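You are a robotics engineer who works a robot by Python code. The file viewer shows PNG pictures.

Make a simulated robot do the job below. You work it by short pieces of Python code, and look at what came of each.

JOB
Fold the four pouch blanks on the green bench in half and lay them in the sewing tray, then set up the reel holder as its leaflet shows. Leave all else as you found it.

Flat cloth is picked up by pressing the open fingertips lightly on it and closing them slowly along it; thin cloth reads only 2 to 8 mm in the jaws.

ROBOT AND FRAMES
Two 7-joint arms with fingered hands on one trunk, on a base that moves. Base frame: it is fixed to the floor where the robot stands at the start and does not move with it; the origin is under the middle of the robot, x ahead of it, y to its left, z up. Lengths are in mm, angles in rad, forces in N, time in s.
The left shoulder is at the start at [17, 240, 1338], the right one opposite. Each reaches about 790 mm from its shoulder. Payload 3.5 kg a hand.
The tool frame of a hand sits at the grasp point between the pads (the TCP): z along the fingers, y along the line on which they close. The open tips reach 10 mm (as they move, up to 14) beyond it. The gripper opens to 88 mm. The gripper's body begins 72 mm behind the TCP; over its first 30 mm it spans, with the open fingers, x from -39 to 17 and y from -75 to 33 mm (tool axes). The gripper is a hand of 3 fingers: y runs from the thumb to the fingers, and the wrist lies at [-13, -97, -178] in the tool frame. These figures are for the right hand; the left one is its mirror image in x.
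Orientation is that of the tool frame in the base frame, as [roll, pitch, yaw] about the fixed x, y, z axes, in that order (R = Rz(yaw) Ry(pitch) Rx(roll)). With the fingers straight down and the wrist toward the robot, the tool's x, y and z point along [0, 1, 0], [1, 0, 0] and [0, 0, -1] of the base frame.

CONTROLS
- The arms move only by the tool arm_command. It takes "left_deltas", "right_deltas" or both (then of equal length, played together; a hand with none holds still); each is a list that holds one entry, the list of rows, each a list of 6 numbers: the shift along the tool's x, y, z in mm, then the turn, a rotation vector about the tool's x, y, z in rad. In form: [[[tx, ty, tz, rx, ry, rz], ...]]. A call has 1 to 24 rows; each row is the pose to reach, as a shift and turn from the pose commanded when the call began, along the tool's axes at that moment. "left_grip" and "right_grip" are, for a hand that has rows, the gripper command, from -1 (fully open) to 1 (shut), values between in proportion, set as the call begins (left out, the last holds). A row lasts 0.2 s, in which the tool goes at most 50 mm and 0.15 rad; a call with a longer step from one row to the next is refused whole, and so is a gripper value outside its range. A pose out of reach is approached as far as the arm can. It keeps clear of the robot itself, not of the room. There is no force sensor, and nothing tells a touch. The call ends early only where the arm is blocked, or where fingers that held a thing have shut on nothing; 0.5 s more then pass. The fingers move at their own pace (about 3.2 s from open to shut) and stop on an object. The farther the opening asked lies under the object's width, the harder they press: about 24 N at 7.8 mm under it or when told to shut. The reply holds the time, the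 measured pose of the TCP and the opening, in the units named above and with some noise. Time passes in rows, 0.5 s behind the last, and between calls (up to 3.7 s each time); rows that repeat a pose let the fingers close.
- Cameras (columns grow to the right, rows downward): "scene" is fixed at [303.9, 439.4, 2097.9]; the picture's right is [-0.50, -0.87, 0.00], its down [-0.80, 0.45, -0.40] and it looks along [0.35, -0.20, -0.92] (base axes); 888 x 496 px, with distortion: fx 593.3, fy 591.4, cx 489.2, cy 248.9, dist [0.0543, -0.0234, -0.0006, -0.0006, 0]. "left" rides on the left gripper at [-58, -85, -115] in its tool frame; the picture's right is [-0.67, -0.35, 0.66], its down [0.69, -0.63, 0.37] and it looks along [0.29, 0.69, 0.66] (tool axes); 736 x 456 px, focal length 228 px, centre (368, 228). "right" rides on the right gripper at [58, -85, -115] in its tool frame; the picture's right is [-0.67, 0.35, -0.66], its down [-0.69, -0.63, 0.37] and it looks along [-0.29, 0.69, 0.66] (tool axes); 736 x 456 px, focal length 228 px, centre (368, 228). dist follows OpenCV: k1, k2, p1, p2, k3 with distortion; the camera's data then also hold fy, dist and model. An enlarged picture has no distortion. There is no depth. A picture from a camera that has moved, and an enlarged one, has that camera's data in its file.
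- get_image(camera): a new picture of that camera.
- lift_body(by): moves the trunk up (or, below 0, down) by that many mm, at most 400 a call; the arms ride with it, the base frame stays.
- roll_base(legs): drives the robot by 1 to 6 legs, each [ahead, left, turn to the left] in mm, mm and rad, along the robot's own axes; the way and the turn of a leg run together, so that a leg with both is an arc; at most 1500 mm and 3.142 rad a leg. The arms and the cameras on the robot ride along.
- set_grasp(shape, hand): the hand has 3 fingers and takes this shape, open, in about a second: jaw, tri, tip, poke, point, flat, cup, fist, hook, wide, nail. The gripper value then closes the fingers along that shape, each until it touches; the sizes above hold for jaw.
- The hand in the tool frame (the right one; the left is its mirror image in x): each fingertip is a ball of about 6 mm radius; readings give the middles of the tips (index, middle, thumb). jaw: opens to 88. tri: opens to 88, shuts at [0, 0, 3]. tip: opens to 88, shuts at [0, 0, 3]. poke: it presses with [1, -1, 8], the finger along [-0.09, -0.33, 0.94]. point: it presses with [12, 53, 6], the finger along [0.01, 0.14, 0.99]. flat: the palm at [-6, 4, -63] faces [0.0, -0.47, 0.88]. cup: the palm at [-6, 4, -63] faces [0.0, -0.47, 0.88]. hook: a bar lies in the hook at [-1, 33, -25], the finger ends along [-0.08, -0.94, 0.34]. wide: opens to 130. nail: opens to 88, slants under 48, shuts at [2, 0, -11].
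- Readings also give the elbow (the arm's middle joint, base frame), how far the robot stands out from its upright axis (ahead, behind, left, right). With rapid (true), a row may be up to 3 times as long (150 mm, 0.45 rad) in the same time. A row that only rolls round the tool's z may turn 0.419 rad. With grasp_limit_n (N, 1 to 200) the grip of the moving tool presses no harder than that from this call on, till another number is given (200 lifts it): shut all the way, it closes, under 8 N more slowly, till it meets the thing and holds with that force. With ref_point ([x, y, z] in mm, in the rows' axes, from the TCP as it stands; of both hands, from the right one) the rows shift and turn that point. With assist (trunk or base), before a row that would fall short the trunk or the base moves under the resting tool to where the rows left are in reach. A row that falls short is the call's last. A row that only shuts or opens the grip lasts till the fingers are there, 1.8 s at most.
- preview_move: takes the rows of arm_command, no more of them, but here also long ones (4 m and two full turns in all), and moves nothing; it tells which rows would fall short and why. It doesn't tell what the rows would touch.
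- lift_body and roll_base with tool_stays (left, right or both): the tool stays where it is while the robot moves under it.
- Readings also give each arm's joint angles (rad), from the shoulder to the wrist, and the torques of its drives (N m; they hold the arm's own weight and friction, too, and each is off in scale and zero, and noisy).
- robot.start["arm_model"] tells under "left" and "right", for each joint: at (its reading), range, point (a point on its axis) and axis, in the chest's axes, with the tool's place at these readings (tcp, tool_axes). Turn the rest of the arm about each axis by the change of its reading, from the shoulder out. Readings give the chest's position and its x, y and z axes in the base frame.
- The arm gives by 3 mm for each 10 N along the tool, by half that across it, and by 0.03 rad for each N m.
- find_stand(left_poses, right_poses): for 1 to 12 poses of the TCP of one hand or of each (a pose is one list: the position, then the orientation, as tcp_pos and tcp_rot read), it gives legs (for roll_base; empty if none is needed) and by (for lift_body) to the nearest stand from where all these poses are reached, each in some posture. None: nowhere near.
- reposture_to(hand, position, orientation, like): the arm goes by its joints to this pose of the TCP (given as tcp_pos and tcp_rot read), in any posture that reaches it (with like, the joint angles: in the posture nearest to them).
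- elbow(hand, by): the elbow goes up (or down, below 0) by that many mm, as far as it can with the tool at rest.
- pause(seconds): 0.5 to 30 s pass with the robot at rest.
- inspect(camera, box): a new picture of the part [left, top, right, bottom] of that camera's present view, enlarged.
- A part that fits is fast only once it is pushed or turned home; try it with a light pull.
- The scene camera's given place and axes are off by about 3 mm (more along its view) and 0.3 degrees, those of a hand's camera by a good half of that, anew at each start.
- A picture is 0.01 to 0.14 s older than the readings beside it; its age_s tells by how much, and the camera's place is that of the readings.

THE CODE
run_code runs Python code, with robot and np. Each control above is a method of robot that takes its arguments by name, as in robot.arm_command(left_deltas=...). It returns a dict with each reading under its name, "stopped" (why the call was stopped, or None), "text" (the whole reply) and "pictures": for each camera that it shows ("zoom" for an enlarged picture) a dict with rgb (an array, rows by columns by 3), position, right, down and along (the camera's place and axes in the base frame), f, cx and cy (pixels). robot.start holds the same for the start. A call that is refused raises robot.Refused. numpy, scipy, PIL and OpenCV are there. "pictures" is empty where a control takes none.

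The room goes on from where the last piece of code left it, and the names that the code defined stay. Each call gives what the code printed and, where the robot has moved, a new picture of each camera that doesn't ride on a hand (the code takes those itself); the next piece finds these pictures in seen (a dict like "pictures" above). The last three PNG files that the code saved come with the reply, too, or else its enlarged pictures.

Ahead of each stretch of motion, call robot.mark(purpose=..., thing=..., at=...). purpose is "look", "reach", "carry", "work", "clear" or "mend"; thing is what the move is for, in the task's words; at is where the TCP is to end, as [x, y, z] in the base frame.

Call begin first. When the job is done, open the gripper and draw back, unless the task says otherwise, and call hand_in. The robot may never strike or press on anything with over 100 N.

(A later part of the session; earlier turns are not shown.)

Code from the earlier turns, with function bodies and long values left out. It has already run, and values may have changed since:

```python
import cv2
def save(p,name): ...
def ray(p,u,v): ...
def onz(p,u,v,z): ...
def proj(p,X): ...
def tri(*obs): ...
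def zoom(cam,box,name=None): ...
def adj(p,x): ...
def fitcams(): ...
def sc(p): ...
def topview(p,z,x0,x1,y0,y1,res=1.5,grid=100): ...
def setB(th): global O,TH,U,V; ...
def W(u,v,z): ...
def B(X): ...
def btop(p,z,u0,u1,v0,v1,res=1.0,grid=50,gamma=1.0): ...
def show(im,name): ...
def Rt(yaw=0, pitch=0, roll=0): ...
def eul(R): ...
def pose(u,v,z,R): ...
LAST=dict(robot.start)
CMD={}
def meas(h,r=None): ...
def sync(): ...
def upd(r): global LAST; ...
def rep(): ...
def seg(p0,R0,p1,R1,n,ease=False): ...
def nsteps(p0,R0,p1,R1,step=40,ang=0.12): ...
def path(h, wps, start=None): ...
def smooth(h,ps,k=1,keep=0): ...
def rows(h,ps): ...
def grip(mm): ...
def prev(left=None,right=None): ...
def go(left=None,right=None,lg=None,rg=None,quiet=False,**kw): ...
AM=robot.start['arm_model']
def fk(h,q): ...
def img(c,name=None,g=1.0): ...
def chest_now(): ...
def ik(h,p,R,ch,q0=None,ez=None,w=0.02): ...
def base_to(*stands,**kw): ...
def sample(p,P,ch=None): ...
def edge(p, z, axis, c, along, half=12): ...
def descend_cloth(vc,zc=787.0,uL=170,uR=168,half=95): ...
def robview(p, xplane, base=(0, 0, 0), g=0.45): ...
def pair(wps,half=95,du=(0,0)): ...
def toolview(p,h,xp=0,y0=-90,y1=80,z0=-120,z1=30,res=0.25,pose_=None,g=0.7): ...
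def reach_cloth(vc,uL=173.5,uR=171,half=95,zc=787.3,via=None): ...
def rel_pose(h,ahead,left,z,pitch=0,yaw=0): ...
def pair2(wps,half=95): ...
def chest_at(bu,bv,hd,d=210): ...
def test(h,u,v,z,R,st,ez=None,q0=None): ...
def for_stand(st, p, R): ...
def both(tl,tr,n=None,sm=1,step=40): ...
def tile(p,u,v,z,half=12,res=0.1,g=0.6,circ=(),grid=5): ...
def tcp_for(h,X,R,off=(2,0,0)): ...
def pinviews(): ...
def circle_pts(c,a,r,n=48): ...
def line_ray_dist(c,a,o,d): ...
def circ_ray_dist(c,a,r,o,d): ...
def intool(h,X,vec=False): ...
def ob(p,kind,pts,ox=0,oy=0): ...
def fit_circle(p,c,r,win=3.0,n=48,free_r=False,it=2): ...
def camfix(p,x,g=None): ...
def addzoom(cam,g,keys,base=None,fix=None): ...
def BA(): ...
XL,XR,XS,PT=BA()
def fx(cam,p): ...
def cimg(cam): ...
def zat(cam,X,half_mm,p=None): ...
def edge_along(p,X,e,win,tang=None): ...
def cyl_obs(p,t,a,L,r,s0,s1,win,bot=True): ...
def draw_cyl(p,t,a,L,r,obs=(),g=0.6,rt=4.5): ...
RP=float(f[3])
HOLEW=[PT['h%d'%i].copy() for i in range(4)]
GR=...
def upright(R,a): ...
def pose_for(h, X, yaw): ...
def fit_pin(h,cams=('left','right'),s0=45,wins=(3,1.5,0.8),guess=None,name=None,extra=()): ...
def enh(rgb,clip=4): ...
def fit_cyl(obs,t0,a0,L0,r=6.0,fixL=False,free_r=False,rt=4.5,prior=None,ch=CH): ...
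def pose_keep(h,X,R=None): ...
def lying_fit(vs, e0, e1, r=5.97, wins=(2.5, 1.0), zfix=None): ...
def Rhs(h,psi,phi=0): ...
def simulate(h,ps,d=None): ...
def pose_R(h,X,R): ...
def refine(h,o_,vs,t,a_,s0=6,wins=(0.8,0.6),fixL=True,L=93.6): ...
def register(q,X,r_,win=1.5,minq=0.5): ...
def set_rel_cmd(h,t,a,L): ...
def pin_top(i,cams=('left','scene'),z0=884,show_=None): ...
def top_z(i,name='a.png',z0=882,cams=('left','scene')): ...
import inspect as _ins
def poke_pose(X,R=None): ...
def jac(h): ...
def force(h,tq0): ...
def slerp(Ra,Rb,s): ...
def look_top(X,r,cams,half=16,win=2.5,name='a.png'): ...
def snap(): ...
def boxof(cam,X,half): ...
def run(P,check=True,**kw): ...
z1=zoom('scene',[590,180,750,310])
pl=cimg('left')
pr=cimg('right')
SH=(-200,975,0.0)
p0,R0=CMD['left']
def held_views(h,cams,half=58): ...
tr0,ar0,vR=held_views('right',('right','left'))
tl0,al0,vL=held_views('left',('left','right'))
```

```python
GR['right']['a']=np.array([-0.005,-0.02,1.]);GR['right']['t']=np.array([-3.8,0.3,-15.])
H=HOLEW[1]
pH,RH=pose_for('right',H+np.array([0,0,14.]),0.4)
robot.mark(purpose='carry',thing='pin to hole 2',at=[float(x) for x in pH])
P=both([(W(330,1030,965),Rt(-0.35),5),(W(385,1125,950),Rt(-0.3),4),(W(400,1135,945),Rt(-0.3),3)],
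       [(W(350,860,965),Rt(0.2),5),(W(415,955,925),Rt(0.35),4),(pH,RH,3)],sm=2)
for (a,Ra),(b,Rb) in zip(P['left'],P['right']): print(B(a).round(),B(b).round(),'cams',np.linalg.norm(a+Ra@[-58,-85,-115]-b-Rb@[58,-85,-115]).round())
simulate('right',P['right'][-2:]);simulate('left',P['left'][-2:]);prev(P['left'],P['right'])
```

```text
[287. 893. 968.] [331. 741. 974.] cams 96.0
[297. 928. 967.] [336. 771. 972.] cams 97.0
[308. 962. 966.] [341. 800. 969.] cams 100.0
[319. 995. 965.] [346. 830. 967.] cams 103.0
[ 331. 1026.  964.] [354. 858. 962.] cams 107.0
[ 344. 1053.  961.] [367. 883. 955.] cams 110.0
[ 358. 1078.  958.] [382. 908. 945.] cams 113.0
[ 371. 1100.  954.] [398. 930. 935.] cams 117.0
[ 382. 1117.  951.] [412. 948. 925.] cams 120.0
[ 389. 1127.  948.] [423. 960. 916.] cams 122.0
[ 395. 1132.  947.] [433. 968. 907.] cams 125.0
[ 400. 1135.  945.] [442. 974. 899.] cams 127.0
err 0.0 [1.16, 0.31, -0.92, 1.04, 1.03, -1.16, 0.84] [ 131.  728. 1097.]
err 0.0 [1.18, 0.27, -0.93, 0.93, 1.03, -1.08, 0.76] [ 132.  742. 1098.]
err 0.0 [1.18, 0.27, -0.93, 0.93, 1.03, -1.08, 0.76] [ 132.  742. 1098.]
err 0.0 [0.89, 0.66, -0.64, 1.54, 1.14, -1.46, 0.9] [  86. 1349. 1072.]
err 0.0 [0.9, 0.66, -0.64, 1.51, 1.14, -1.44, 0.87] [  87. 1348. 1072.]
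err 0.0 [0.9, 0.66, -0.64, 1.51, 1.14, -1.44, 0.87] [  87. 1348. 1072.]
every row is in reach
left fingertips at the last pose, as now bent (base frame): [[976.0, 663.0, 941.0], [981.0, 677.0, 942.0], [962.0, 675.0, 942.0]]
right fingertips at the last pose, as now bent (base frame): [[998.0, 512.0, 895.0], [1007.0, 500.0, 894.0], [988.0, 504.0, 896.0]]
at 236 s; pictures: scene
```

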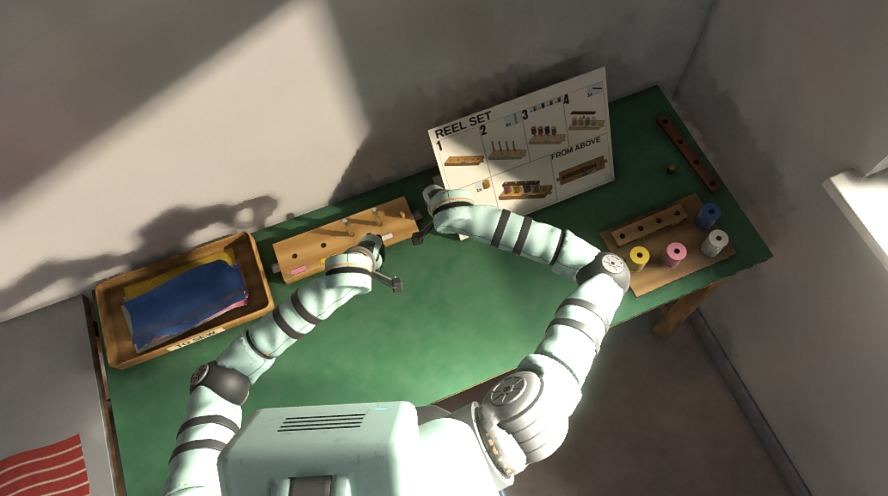

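```python
run(P)
def fit_held(h,H,cams,top_cam=None,half=60,show_=True):
    g=GR[h];p,R=meas(h);t=p+R@g['t'];a_=R@g['a']/np.linalg.norm(g['a']);vs=[]
    for c in cams:
        q=zat(c,t+a_*55,half);f=fit_circle(q,H,6.65,win=2.5);print(c,'hole',f and (np.round(B(f[0])-B(H),1)[:2].tolist(),round(f[2],2)))
        register(q,H,6.65,win=2.5,minq=0.6);vs.append(q)
    for win in(2.5,1.3,0.7):
        o2=sum([cyl_obs(q,t,a_,93.6,RP,28,91,win) for q in vs],[])
        q=vs[cams.index(top_cam or h)];ft=fit_circle(q,t,4.5,win=2)
        if ft and ft[2]>0.55: o2+=[(q,'topc',tuple(proj(q,ft[0])))]*4
        t,a_,L,_,f=fit_cyl(o2,t,a_,93.6,r=RP,fixL=True)
        print(B(t),'tilt mrad',np.round(1000*np.array([a_@U,a_@V])),'bottom-hole',B(t+a_*L)-B(H),np.median(abs(f)).round(2),ft and round(ft[2],2))
    for q,nm in zip(vs,('a.png','b.png','c.png')): show(draw_cyl(q,t,a_,93.6,RP,o2),nm)
    return t,a_,vs
t,a_,vs=fit_held('right',H,['right','left','scene'])
```

```text
left B [ 400.6 1134.9  945.1] err [ 0.6 -0.1  0.1] rot err [-4. -4.  2.] open 3.9 elbow [  85. 1351. 1076.] q [0.9, 0.67, -0.65, 1.52, 1.14, -1.43, 0.89]
right B [441.7 973.9 898.1] err [ 0.2  0.1 -0.4] rot err [ 0. -5. -3.] open 3.5 elbow [ 129.  740. 1098.] q [1.18, 0.27, -0.92, 0.96, 1.02, -1.09, 0.78]
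t 239.6 base [-194.8  978.1] -0.008 chest [-199.7  979.7 1213.9] bow 0.077 out [680.0, 260.0, 450.0, 310.0] travel [-289.0, 165.0] stopped None
right hole ([0.6, -0.0], 0.79)
left hole ([-0.5, -0.2], 0.77)
scene hole ([0.6, 0.4], 0.79)
[443.4 970.3 913.8] tilt mrad [-2. 16.] bottom-hole [ 0.2  1.6 14.3] 0.12 0.73
[443.3 970.4 913.8] tilt mrad [-2. 16.] bottom-hole [ 0.1  1.6 14.4] 0.07 0.73
[443.3 970.4 913.8] tilt mrad [-1. 16.] bottom-hole [ 0.1  1.6 14.4] 0.08 0.73
at 240 s; pictures: scene, a.png, b.png, c.png
```

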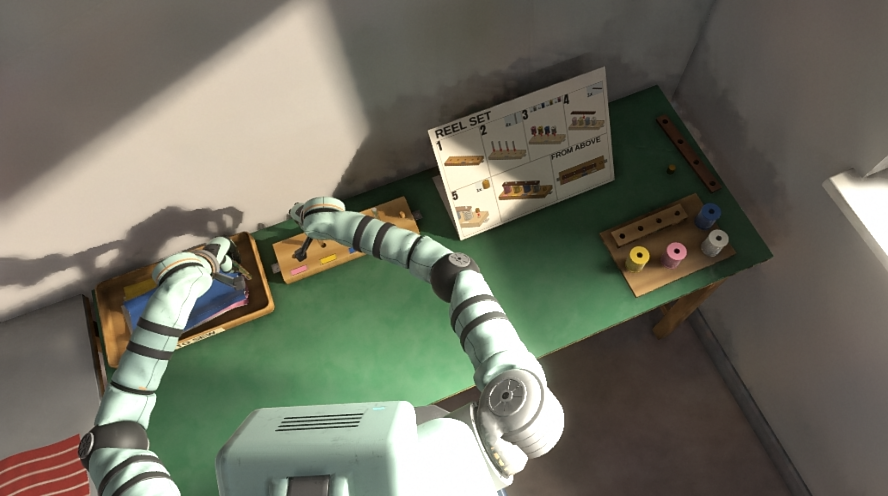

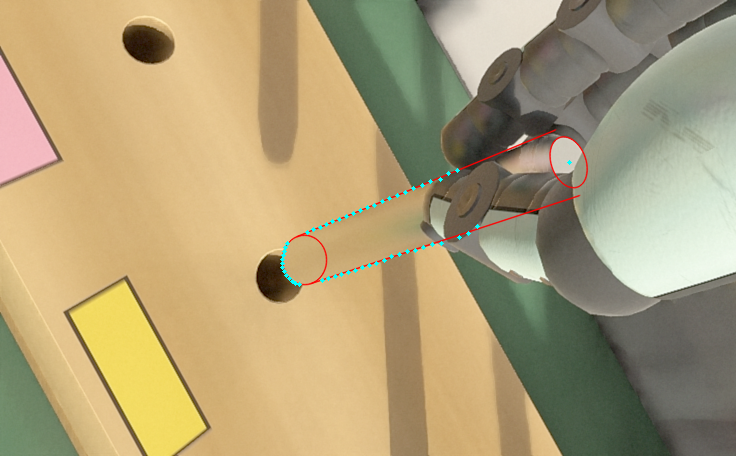

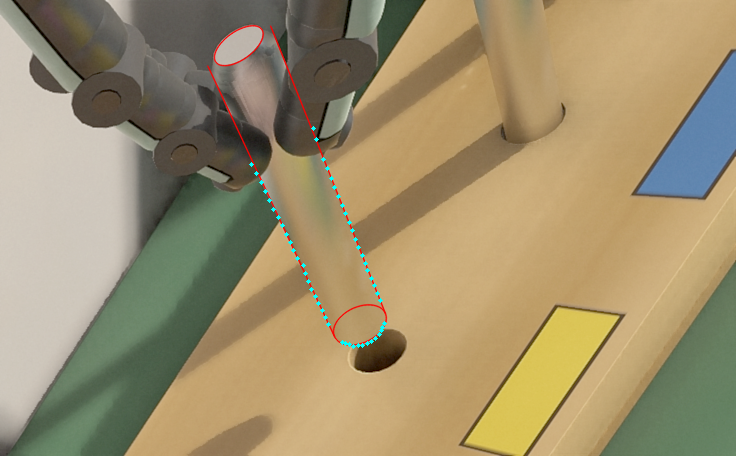

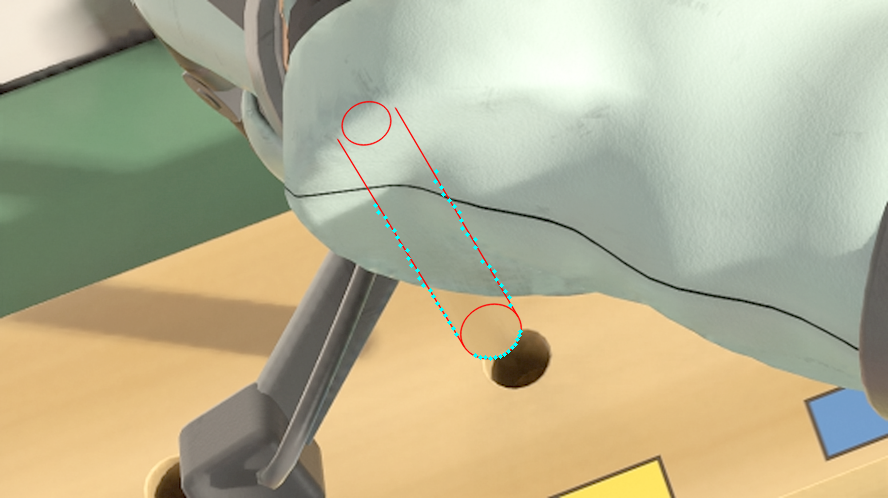

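```python
set_rel_cmd('right',t,a_,93.6)
p1,R1=pose_R('right',H+np.array([0,0,5.]),CMD['right'][1])
p2,R2=pose_R('right',H+np.array([0,0,-18.3]),R1)
robot.mark(purpose='carry',thing='pin into hole 2',at=[float(x) for x in p2])
run({'right':path('right',[(p1,R1,2),(p1+[0,0,-8],R1,2),(p2,R2,3)])})
print(LAST['right_fingertips'])
T=top_z(1,cams=('left','right'))
vl=zat('left',H+[0,0,40],55);save(vl,'b.png')
```

```text
left B [ 400.3 1134.8  945.2] err [ 0.3 -0.2  0.2] rot err [-4. -4.  2.] open 4.4 elbow [  85. 1351. 1076.] q [0.9, 0.67, -0.65, 1.52, 1.14, -1.43, 0.89]
right B [441.8 973.4 865.8] err [ 0.5 -0.  -0. ] rot err [-6. -2. -3.] open 3.0 elbow [ 124.  753. 1089.] q [1.16, 0.22, -0.94, 0.85, 0.98, -1.0, 0.72]
t 241.7 base [-194.8  978.1] -0.008 chest [-200.3  979.7 1213.9] bow 0.077 out [680.0, 260.0, 450.0, 310.0] travel [-289.0, 165.0] stopped None
[[6.5, 2.9, 3.4], [-9.5, 8.6, 3.1], [0.9, -8.5, 2.8]]
left q 1.0 [-0.2 -0.7] right q 0.62 [ 1.1 -0.7] top [442.3 970.1 883.2] [0.4, 0.4]
at 242 s; pictures: scene, a.png, b.png
```

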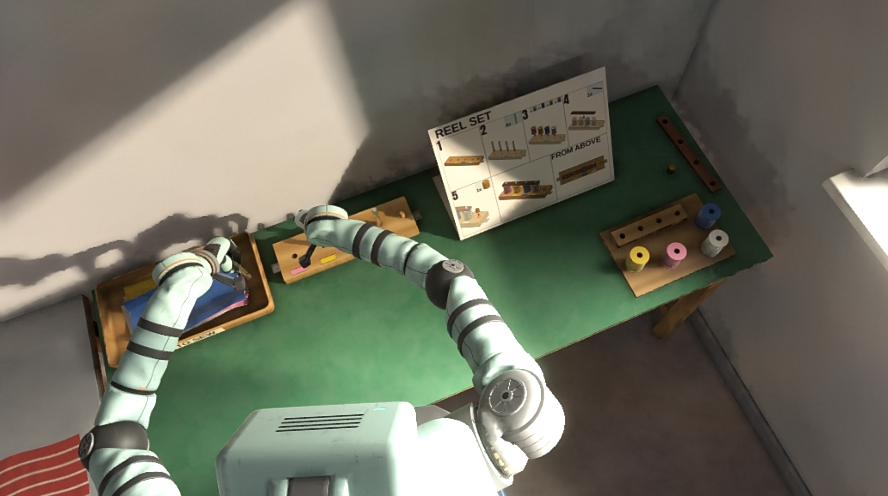

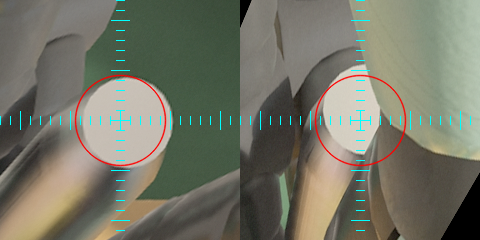

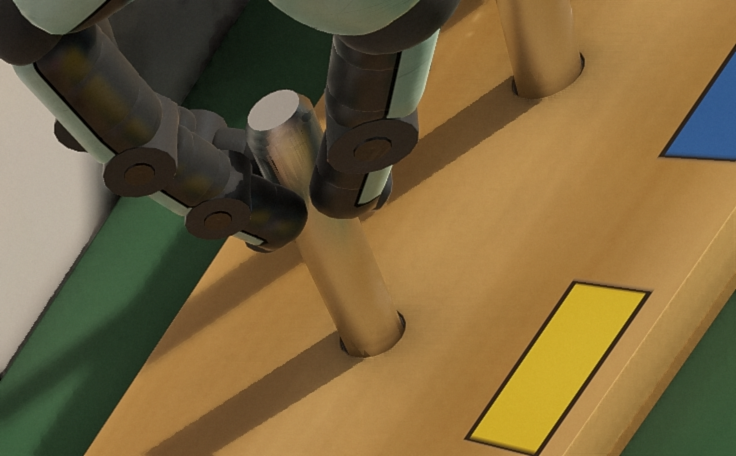

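```python
H=HOLEW[0]
pH,RH=pose_for('left',H+np.array([0,0,14.]),-0.3)
p0,R0=CMD['right'];pl0,Rl0=CMD['left']
robot.mark(purpose='carry',thing='pin to hole 1',at=[float(x) for x in pH])
PRs=[(p0,R0)]*3+smooth('right',path('right',[(p0+[0,0,48],R0,2),(W(390,870,945),Rt(0.2),4)]),1)
PLs=[(pl0,Rl0)]*5+smooth('left',path('left',[(W(435,1060,915),RH,4),(pH,RH,2)]),1)
run({'left':PLs,'right':PRs},rg=grip(64))
t,a_,vs=fit_held('left',H,['left','right','scene'])
```

```text
left B [ 444.5 1039.7  898.1] err [0.2 0.6 0. ] rot err [0. 1. 1.] open 3.5 elbow [ 119. 1250. 1076.] q [1.06, 0.36, -0.75, 1.08, 0.96, -1.24, 0.82]
right B [390.6 870.3 943.8] err [ 0.6  0.3 -1.2] rot err [-5.  0.  5.] open 61.6 elbow [ 102.  628. 1093.] q [1.02, 0.62, -0.85, 1.53, 1.09, -1.47, 1.18]
t 246.3 base [-194.8  978.1] -0.008 chest [-199.7  978.6 1214. ] bow 0.077 out [680.0, 260.0, 350.0, 420.0] travel [-289.0, 165.0] stopped None
left hole ([-0.2, -0.0], 0.81)
right hole ([0.5, -0.1], 0.9)
scene hole ([-1.7, -0.6], 0.33)
no registration 0.3333333333333333
[ 443.3 1040.6  913.1] tilt mrad [ 21. -14.] bottom-hole [ 2.2 -1.  13.6] 0.09 0.94
[ 443.1 1040.6  913.3] tilt mrad [ 23. -14.] bottom-hole [ 2.3 -1.1 13.8] 0.08 0.94
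[ 443.2 1040.6  913.2] tilt mrad [ 23. -14.] bottom-hole [ 2.3 -1.  13.7] 0.07 0.94
at 246 s; pictures: scene, a.png, b.png, c.png
```

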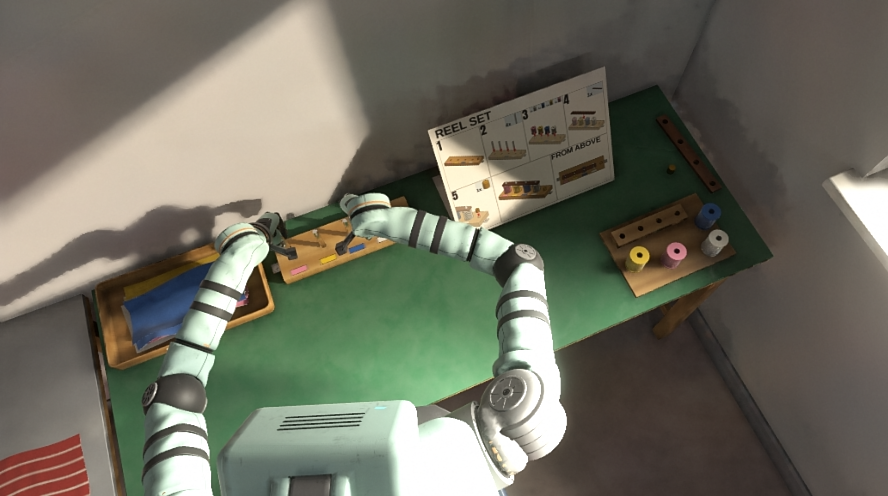

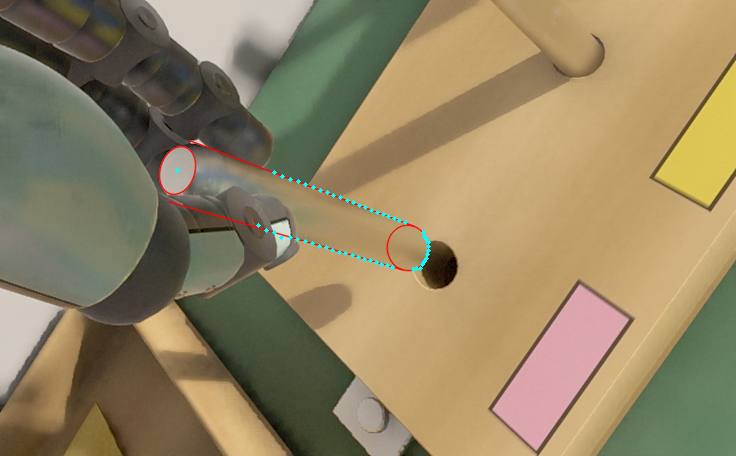

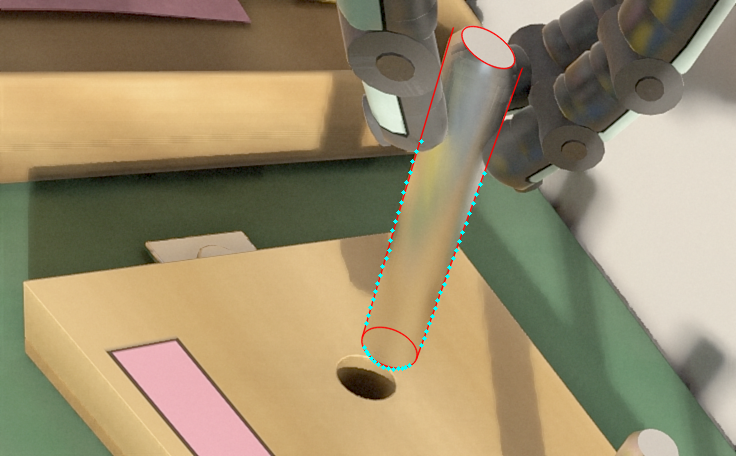

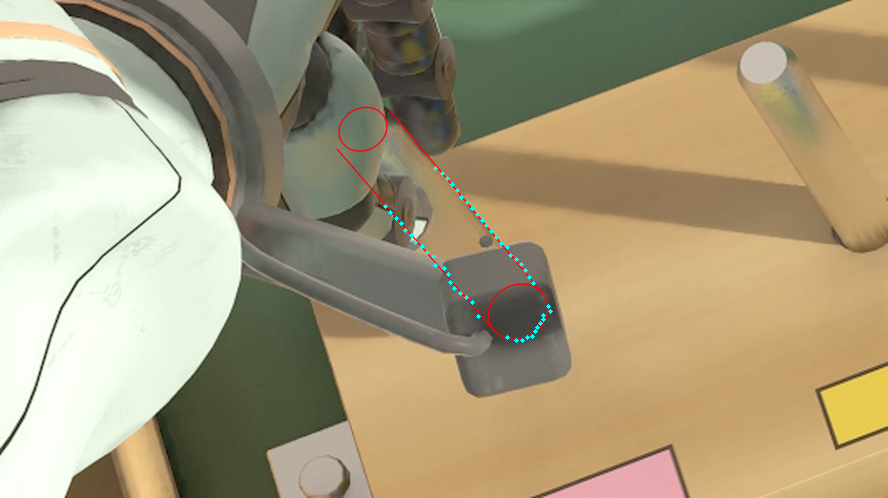

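```python
GR['left']=dict(t=intool('left',t),a=intool('left',a_,True),L=93.6)
t,a_,vs=fit_held('left',H,['left','right'])
set_rel_cmd('left',t,a_,93.6)
p1,R1=pose_R('left',H+np.array([0,0,5.]),CMD['left'][1])
p2,R2=pose_R('left',H+np.array([0,0,-18.3]),R1)
robot.mark(purpose='carry',thing='pin into hole 1',at=[float(x) for x in p2])
run({'left':path('left',[(p1,R1,2),(p1+[0,0,-8],R1,2),(p2,R2,3)])})
print(LAST['left_fingertips'])
T=top_z(0,cams=('left','right'),name='c.png')
vl=zat('right',H+[0,0,40],55);save(vl,'b.png')
```

```text
left hole ([-0.3, -0.1], 0.71)
right hole ([0.5, -0.1], 0.9)
[ 443.3 1040.6  913.2] tilt mrad [ 23. -14.] bottom-hole [ 2.3 -1.  13.8] 0.06 0.96
[ 443.3 1040.6  913.2] tilt mrad [ 22. -14.] bottom-hole [ 2.3 -1.  13.7] 0.06 0.96
[ 443.3 1040.6  913.2] tilt mrad [ 22. -14.] bottom-hole [ 2.3 -1.  13.7] 0.06 0.96
left B [ 444.6 1038.8  866.3] err [ 0.9 -0.1  0.2] rot err [-4.  3.  1.] open 3.5 elbow [ 118. 1237. 1071.] q [1.05, 0.31, -0.77, 0.96, 0.94, -1.16, 0.76]
right B [390.1 870.4 944. ] err [ 0.1  0.4 -1. ] rot err [-5. -1.  3.] open 61.6 elbow [ 102.  628. 1093.] q [1.02, 0.62, -0.85, 1.53, 1.09, -1.48, 1.18]
t 248.1 base [-194.8  978.1] -0.008 chest [-199.7  978.6 1214.1] bow 0.077 out [680.0, 260.0, 340.0, 420.0] travel [-289.0, 165.0] stopped None
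[[-6.1, 5.4, 3.8], [9.0, 4.0, 1.6], [-1.1, -12.8, 3.1]]
left q 0.98 [-0.  -1.3] right q 0.94 [ 0.9 -1.3] top [ 444.2 1039.4  881.1] [0.3, 0.3]
at 248 s; pictures: scene, a.png, c.png, b.png
```

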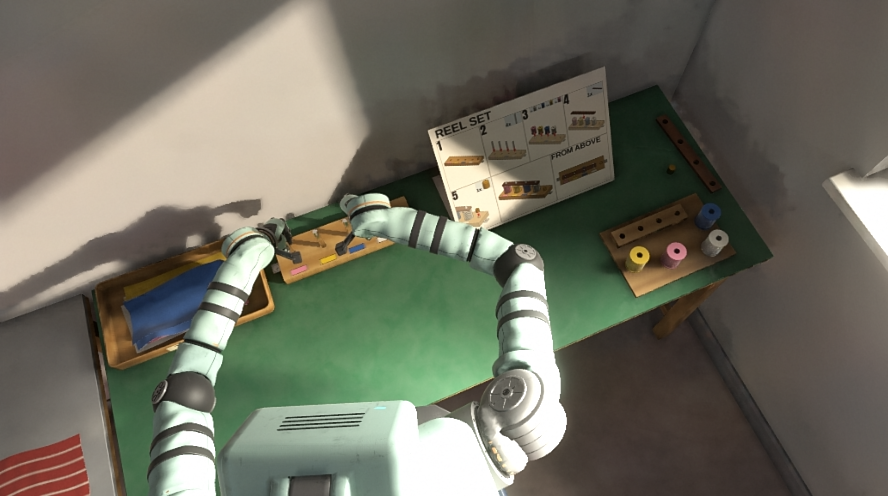

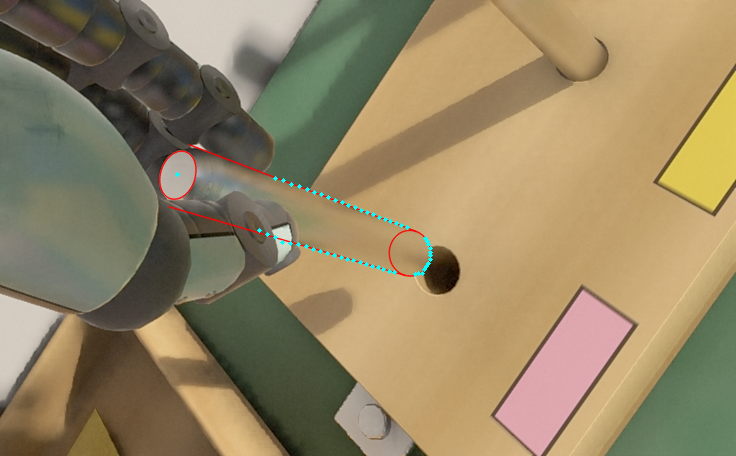

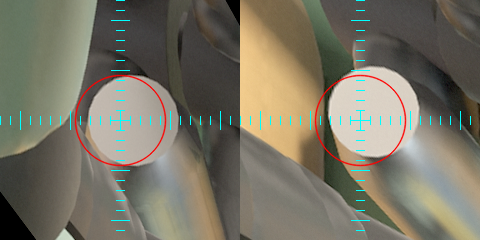

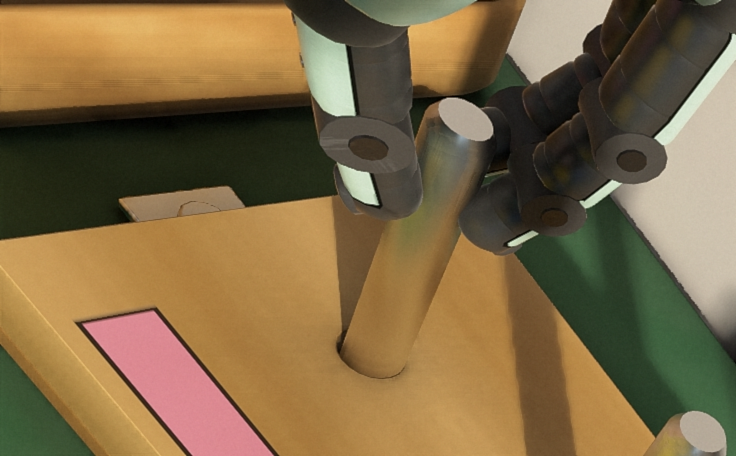

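```python
print(np.round(AM['left']['range'],2).tolist(),np.round(AM['right']['range'],2).tolist())
ST=(-232,555,-0.3)
RL,RR_=Rt(-0.7),Rt(0.08)
tL=for_stand(ST,PT['rp']+[0,0,52],RL);tR=for_stand(ST,PT['rb']+[0,0,52],RR_)
pl0,Rl0=CMD['left'];p0,R0=CMD['right']
PLs=[(pl0,Rl0)]*3+smooth('left',path('left',[(pl0+[0,0,50],Rl0,2),(W(340,960,925),Rl0,4),(tL[0],tL[1],7)]),1)
PRs=[(p0,R0)]*3+smooth('right',path('right',[(W(315,780,925),slerp(R0,tR[1],0.5),6),(tR[0],tR[1],7)]),1)
for (a,Ra),(b,Rb) in zip(PLs,PRs): print(B(a).round(),B(b).round(),'cams',np.linalg.norm(a+Ra@[-58,-85,-115]-b-Rb@[58,-85,-115]).round())
def simq(h,ps):
    q=np.array(LAST[h+'_joint angles']);ch=chest_now()
    for p,R in ps: q,e,el=ik(h,p,R,ch,q)
    return q
ql,qr=simq('left',PLs),simq('right',PRs)
for z in(896,836,950):
    test('left',88.4,228.8,z,RL,(*ST,120),q0=ql);test('right',145,103.2,z,RR_,(*ST,120),q0=qr)
prev(PLs,PRs);None
```

```text
[[-1.15, 2.97], [-0.4, 2.57], [-2.57, 2.57], [0.03, 2.51], [-2.86, 2.86], [-2.86, 2.86], [-3.0, 3.0]] [[-1.15, 2.97], [-0.4, 2.57], [-2.57, 2.57], [0.03, 2.51], [-2.86, 2.86], [-2.86, 2.86], [-3.0, 3.0]]
[ 444. 1039.  866.] [390. 870. 945.] cams 135.0
[ 444. 1039.  866.] [390. 870. 945.] cams 135.0
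[ 444. 1039.  866.] [390. 870. 945.] cams 135.0
[ 444. 1039.  891.] [378. 855. 942.] cams 140.0
[ 437. 1034.  910.] [365. 840. 938.] cams 147.0
[ 418. 1019.  918.] [352. 825. 935.] cams 143.0
[392. 999. 921.] [340. 810. 932.] cams 134.0
[366. 980. 923.] [327. 795. 928.] cams 126.0
[342. 958. 923.] [317. 779. 925.] cams 118.0
[321. 931. 921.] [312. 762. 921.] cams 109.0
[302. 902. 917.] [310. 744. 917.] cams 101.0
[283. 873. 913.] [307. 726. 913.] cams 96.0
[263. 845. 909.] [304. 708. 909.] cams 94.0
[244. 816. 904.] [302. 690. 904.] cams 96.0
[225. 787. 900.] [299. 672. 900.] cams 101.0
[206. 758. 896.] [296. 654. 896.] cams 110.0
left (88.4, 228.8, 896) (-232, 555, -0.3, 120) err 0.0 q [1.02, -0.21, -1.05, 1.27, 0.71, -1.7, 1.54] elbow [  48.  585. 1040.]
right (145, 103.2, 896) (-232, 555, -0.3, 120) err 0.0 q [0.54, 1.21, -0.67, 1.8, 1.31, -0.94, 0.54] elbow [-229.   28. 1122.]
left (88.4, 228.8, 836) (-232, 555, -0.3, 120) err 0.0 q [0.98, -0.22, -1.16, 1.12, 0.61, -1.49, 1.52] elbow [  40.  587. 1031.]
right (145, 103.2, 836) (-232, 555, -0.3, 120) err 0.0 q [0.49, 1.1, -0.71, 1.68, 1.2, -0.84, 0.46] elbow [-225.   42. 1088.]
left (88.4, 228.8, 950) (-232, 555, -0.3, 120) err 0.0 q [1.06, -0.23, -0.94, 1.35, 0.8, -1.89, 1.56] elbow [  51.  577. 1052.]
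right (145, 103.2, 950) (-232, 555, -0.3, 120) err 0.0 q [0.61, 1.31, -0.64, 1.87, 1.43, -1.03, 0.59] elbow [-230.   20. 1153.]
every row is in reach
left fingertips at the last pose, as now bent (base frame): [[741.0, 309.0, 892.0], [747.0, 323.0, 894.0], [728.0, 323.0, 893.0]]
right fingertips at the last pose, as now bent (base frame): [[852.0, 219.0, 893.0], [856.0, 204.0, 892.0], [779.0, 194.0, 894.0]]
at 248 s; pictures: scene
```

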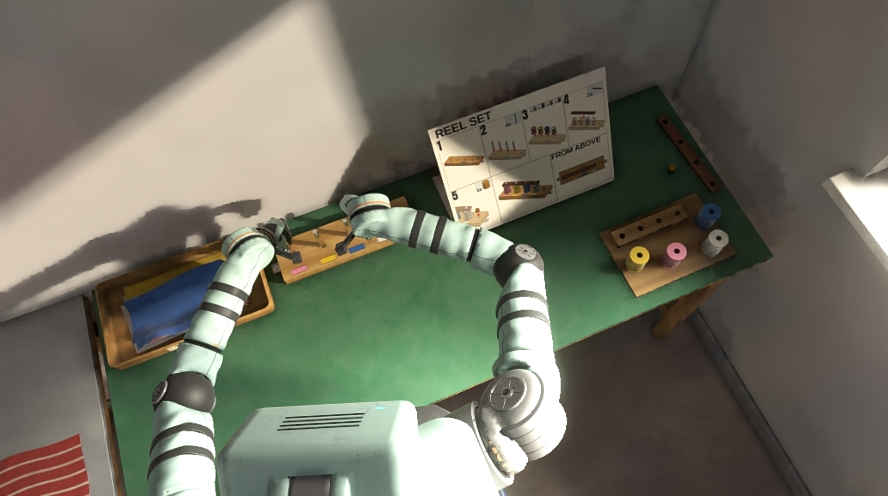

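```python
ST=(-232,548,-0.32)
tL=for_stand(ST,PT['rp']+[0,0,52],RL);tR=for_stand(ST,PT['rb']+[0,0,52],RR_)
PLs=[(pl0,Rl0)]*3+smooth('left',path('left',[(pl0+[0,0,50],Rl0,2),(W(340,960,925),Rl0,4),(tL[0],tL[1],7)]),1)
PRs=[(p0,R0)]*3+smooth('right',path('right',[(W(315,780,925),slerp(R0,tR[1],0.5),6),(tR[0],tR[1],7)]),1)
robot.mark(purpose='clear',thing='pins',at=[float(x) for x in tL[0]])
run({'left':PLs,'right':PRs},lg=grip(62))
if not LAST['stopped']:
    robot.mark(purpose='reach',thing='pink and blue reels',at=[float(x) for x in PT['rp']+[0,0,52]])
    base_to(ST)
    oP,i1=look_top(PT['rp'],22,('left','right','scene'),half=30,name=None)
    oB,i2=look_top(PT['rb'],22,('left','right','scene'),half=30,name=None)
    show(np.vstack([i1,i2]),'a.png');save(cimg('right'),'b.png');save(cimg('left'),'c.png')
```

```text
left B [208.1 772.9 896. ] err [-0.1  0.2 -0.1] rot err [-0.  4.  3.] open 63.2 elbow [  94. 1108. 1067.] q [1.15, -0.1, -1.2, 1.35, 0.88, -1.69, 1.71]
right B [300.8 670.5 895.2] err [ 0.2 -0.1 -0.9] rot err [-0.  0. -2.] open 61.6 elbow [ -32.  480. 1116.] q [0.58, 1.18, -0.69, 1.8, 1.29, -0.98, 0.57]
t 253.1 base [-194.8  978.1] -0.008 chest [-201.   977.  1213.9] bow 0.076 out [560.0, 260.0, 310.0, 570.0] travel [-289.0, 165.0] stopped None
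left B [ 89.5 225.2 896. ] err [0. 0. 0.] rot err [0. 0. 0.] open 63.2 elbow [  82.  581. 1067.] q [1.15, -0.1, -1.2, 1.35, 0.87, -1.69, 1.71]
right B [146.9  99.8 895. ] err [0. 0. 0.] rot err [0. 0. 0.] open 61.6 elbow [-229.   21. 1116.] q [0.58, 1.18, -0.69, 1.8, 1.29, -0.98, 0.57]
t 256.4 base [-230.6  543.1] -0.314 chest [-238.2  543.8 1213.8] bow 0.076 out [560.0, 260.0, 310.0, 570.0] travel [-289.0, 165.0] stopped None
left q 0.79 off [0.  0.3] | right q 0.6 off [0.1 0.4] | scene q 0.42 off [-1.1 -1.1] | 
left q 0.9 off [-0.2  0.6] | right q 0.62 off [0.2 0.4] | scene q 0.79 off [-0.2 -0. ] |
at 256 s; pictures: scene, a.png, b.png, c.png
```

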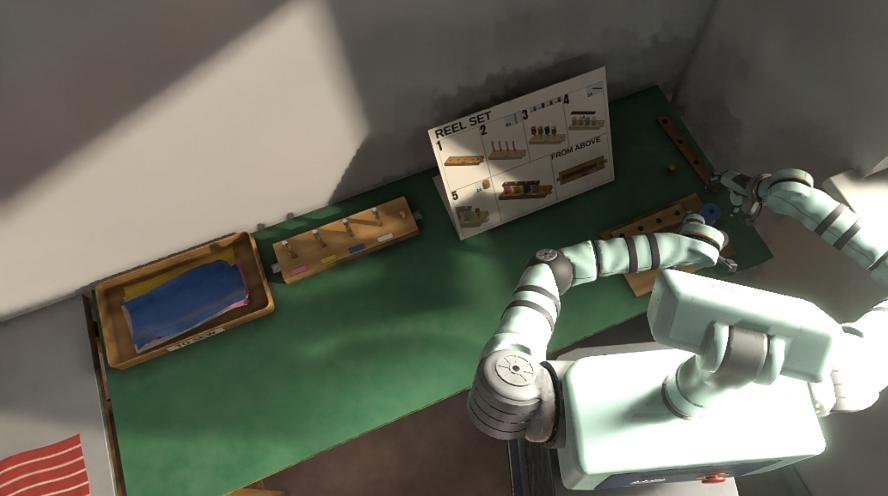

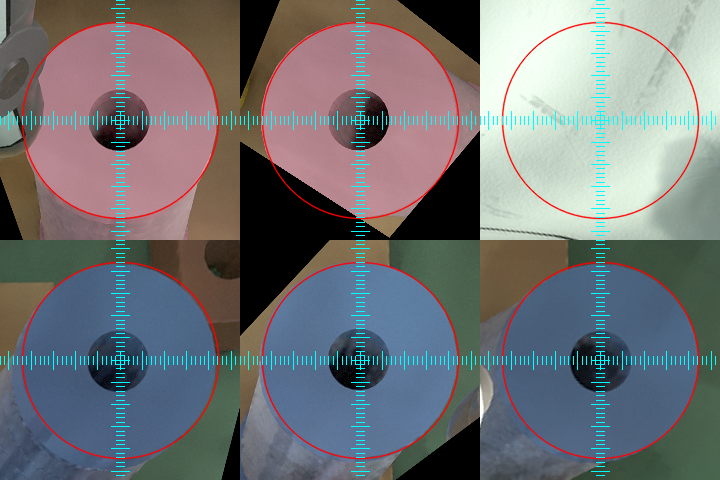

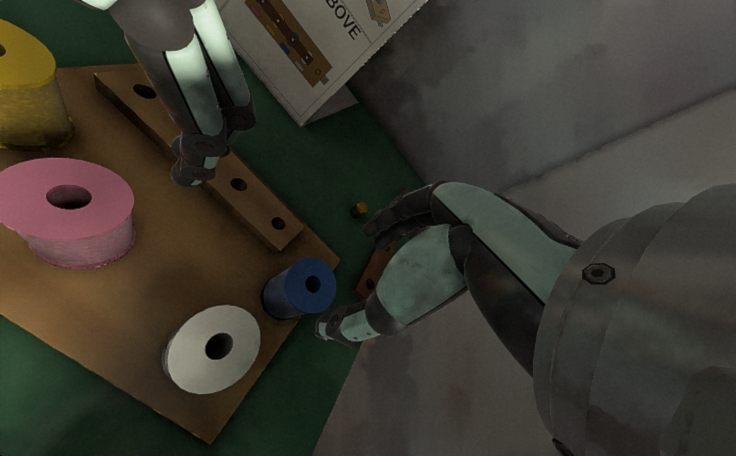

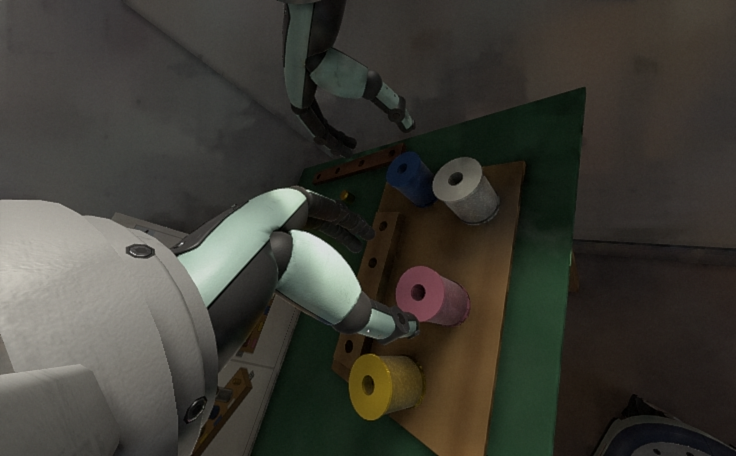

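```python
XP,XB=oP['left'],oB['right']
gL=XP+[0,0,-9]-RL@np.array([1.0,-0.5,0]);gR=XB+[0,0,-9]-RR_@np.array([-1.0,-0.5,0])
P={'left':path('left',[(gL+[0,0,28],RL,2),(gL,RL,3)]),'right':path('right',[(gR+[0,0,28],RR_,2),(gR,RR_,3)])}
run(P)
print(intool('left',XP),intool('right',XB),LAST['left_fingertips'],LAST['right_fingertips'])
run({'left':[CMD['left']]*5,'right':[CMD['right']]*5},lg=1,rg=1,grasp_limit_n=10,quiet=True)
print(LAST['left_opening'],LAST['right_opening'],LAST['left_fingertips'],LAST['right_fingertips'])
a=zat('left',XP+[0,0,-15],40);b=zat('right',XP+[0,0,-15],40);c=zat('right',XB+[0,0,-15],40);d=zat('left',XB+[0,0,-15],40)
G=lambda q,g=0.6:(255*(q['rgb']/255.)**g).astype(np.uint8)
show(np.vstack([np.hstack([G(a),G(b)]),np.hstack([G(c),G(d)])]),'a.png')
```

```text
left B [ 88.3 228.4 835.2] err [0.2 0.4 0.1] rot err [ 5.  2. -3.] open 63.2 elbow [  90.  573. 1087.] q [1.26, -0.09, -1.49, 1.22, 0.9, -1.4, 1.81]
right B [146.1 104.6 835.1] err [ 0.5 -0.  -0. ] rot err [-0. -0.  1.] open 61.6 elbow [-226.   35. 1082.] q [0.52, 1.07, -0.73, 1.7, 1.16, -0.88, 0.51]
t 257.8 base [-230.5  543.2] -0.314 chest [-238.1  544.2 1214.3] bow 0.076 out [560.0, 260.0, 310.0, 560.0] travel [-289.0, 165.0] stopped None
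[ 0.6 -0.5 -8.9] [-0.9 -1.  -9. ] [[-5.3, 37.1, 3.8], [9.1, 37.4, 3.0], [-0.1, -38.7, 2.7]] [[4.9, 38.0, 2.6], [-9.9, 37.6, 3.7], [-0.3, -38.8, 2.3]]
37.3 36.8 [[-4.2, 23.1, 3.6], [9.8, 23.0, 2.2], [0.3, -27.4, 1.3]] [[5.0, 23.7, 2.1], [-10.1, 24.9, 2.7], [-0.1, -25.4, 1.9]]
at 261 s; pictures: scene, a.png
```

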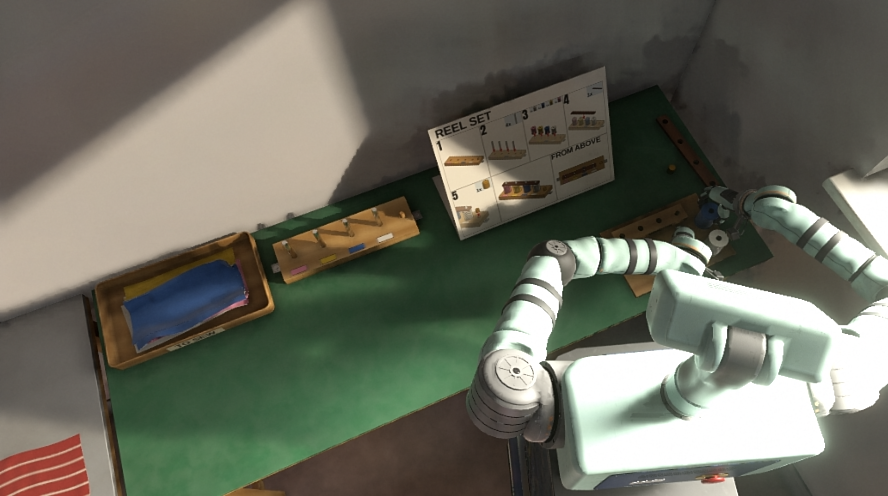

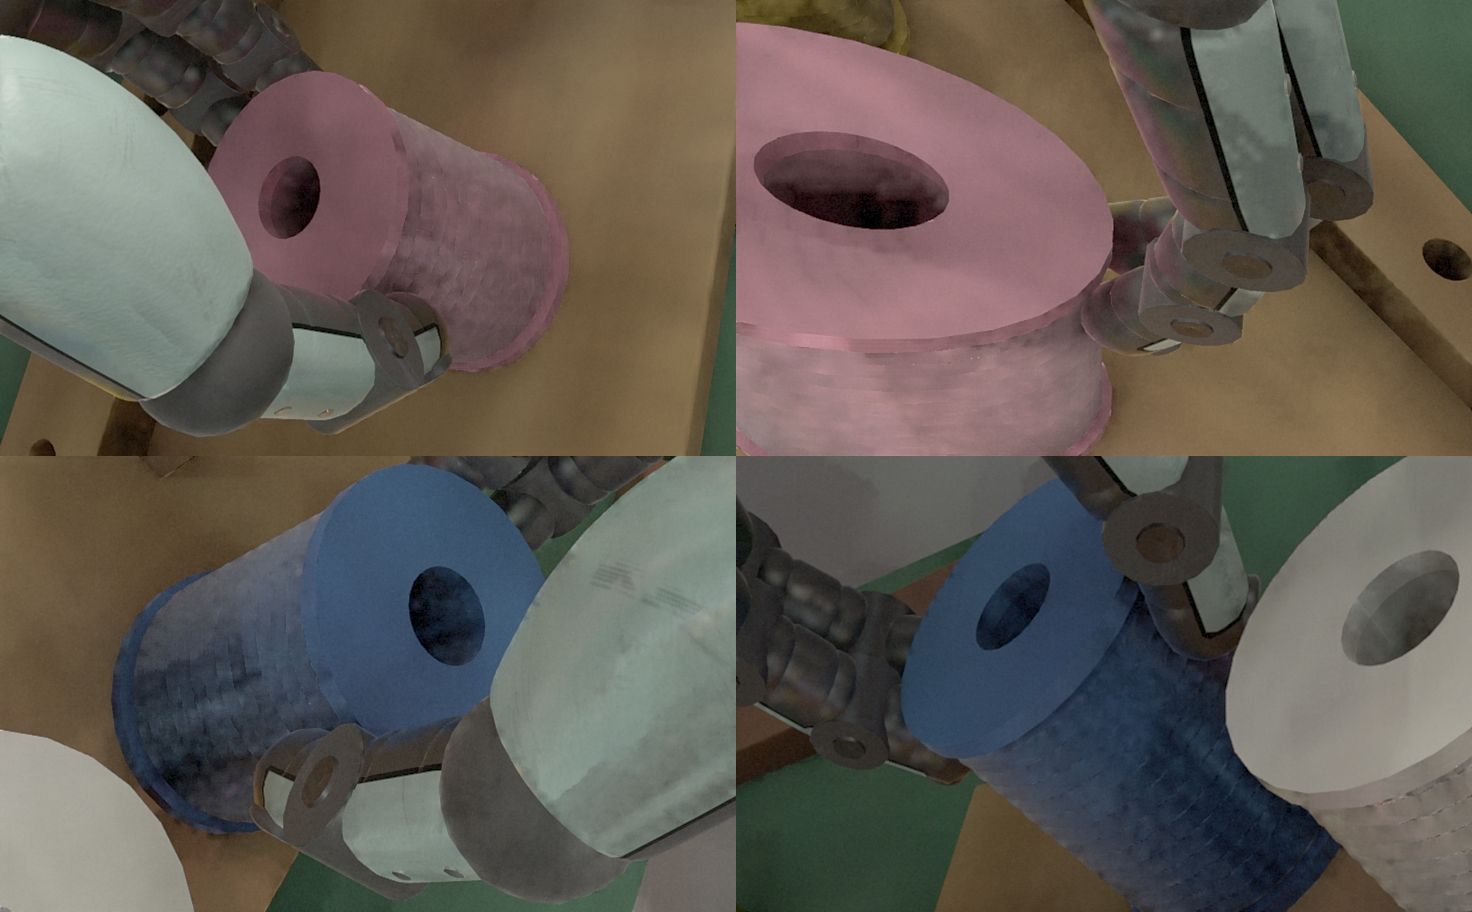

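```python
SH=(-200,970,0.0)
robot.mark(purpose='carry',thing='pink and blue reels',at=[float(x) for x in HOLEW[0]+[0,0,135]])
P={h:path(h,[(CMD[h][0]+[0,0,25],CMD[h][1],2),(CMD[h][0]+[0,0,110],CMD[h][1],3)]) for h in('left','right')}
run(P,quiet=True);print(LAST['left_opening'],LAST['right_opening'],LAST['stopped'])
if not LAST['stopped'] and min(LAST['left_opening'],LAST['right_opening'])>30:
    base_to(SH)
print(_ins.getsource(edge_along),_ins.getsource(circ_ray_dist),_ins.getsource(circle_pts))
save(cimg('left'),'a.png');save(cimg('right'),'b.png')
```

```text
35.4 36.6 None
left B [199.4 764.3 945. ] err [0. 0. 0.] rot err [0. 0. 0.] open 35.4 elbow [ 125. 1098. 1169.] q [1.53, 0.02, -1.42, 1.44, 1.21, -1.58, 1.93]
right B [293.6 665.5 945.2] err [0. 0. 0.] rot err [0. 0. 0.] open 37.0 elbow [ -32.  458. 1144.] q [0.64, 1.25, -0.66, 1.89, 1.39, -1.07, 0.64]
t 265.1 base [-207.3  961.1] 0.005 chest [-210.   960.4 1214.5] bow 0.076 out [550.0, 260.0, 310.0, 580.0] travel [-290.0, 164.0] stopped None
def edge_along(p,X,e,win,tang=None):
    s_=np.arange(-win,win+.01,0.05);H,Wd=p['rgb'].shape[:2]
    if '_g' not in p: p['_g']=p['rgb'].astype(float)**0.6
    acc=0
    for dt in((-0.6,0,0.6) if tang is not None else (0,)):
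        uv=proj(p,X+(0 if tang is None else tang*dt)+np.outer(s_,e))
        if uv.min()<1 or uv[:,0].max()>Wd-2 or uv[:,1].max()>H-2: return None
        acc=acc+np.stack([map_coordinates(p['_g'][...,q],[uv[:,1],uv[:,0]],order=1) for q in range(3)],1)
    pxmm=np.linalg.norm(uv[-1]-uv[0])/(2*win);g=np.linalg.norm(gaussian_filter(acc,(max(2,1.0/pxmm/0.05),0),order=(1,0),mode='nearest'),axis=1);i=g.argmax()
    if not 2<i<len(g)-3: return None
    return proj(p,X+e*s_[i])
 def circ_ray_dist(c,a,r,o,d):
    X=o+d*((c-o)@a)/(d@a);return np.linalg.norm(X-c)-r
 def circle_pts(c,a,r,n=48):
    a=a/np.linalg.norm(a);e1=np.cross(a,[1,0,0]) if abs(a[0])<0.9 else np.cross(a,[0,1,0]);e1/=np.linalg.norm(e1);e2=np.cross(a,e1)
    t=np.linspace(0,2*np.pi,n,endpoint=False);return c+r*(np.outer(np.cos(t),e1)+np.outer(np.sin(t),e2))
at 265 s; pictures: scene, a.png, b.png
```

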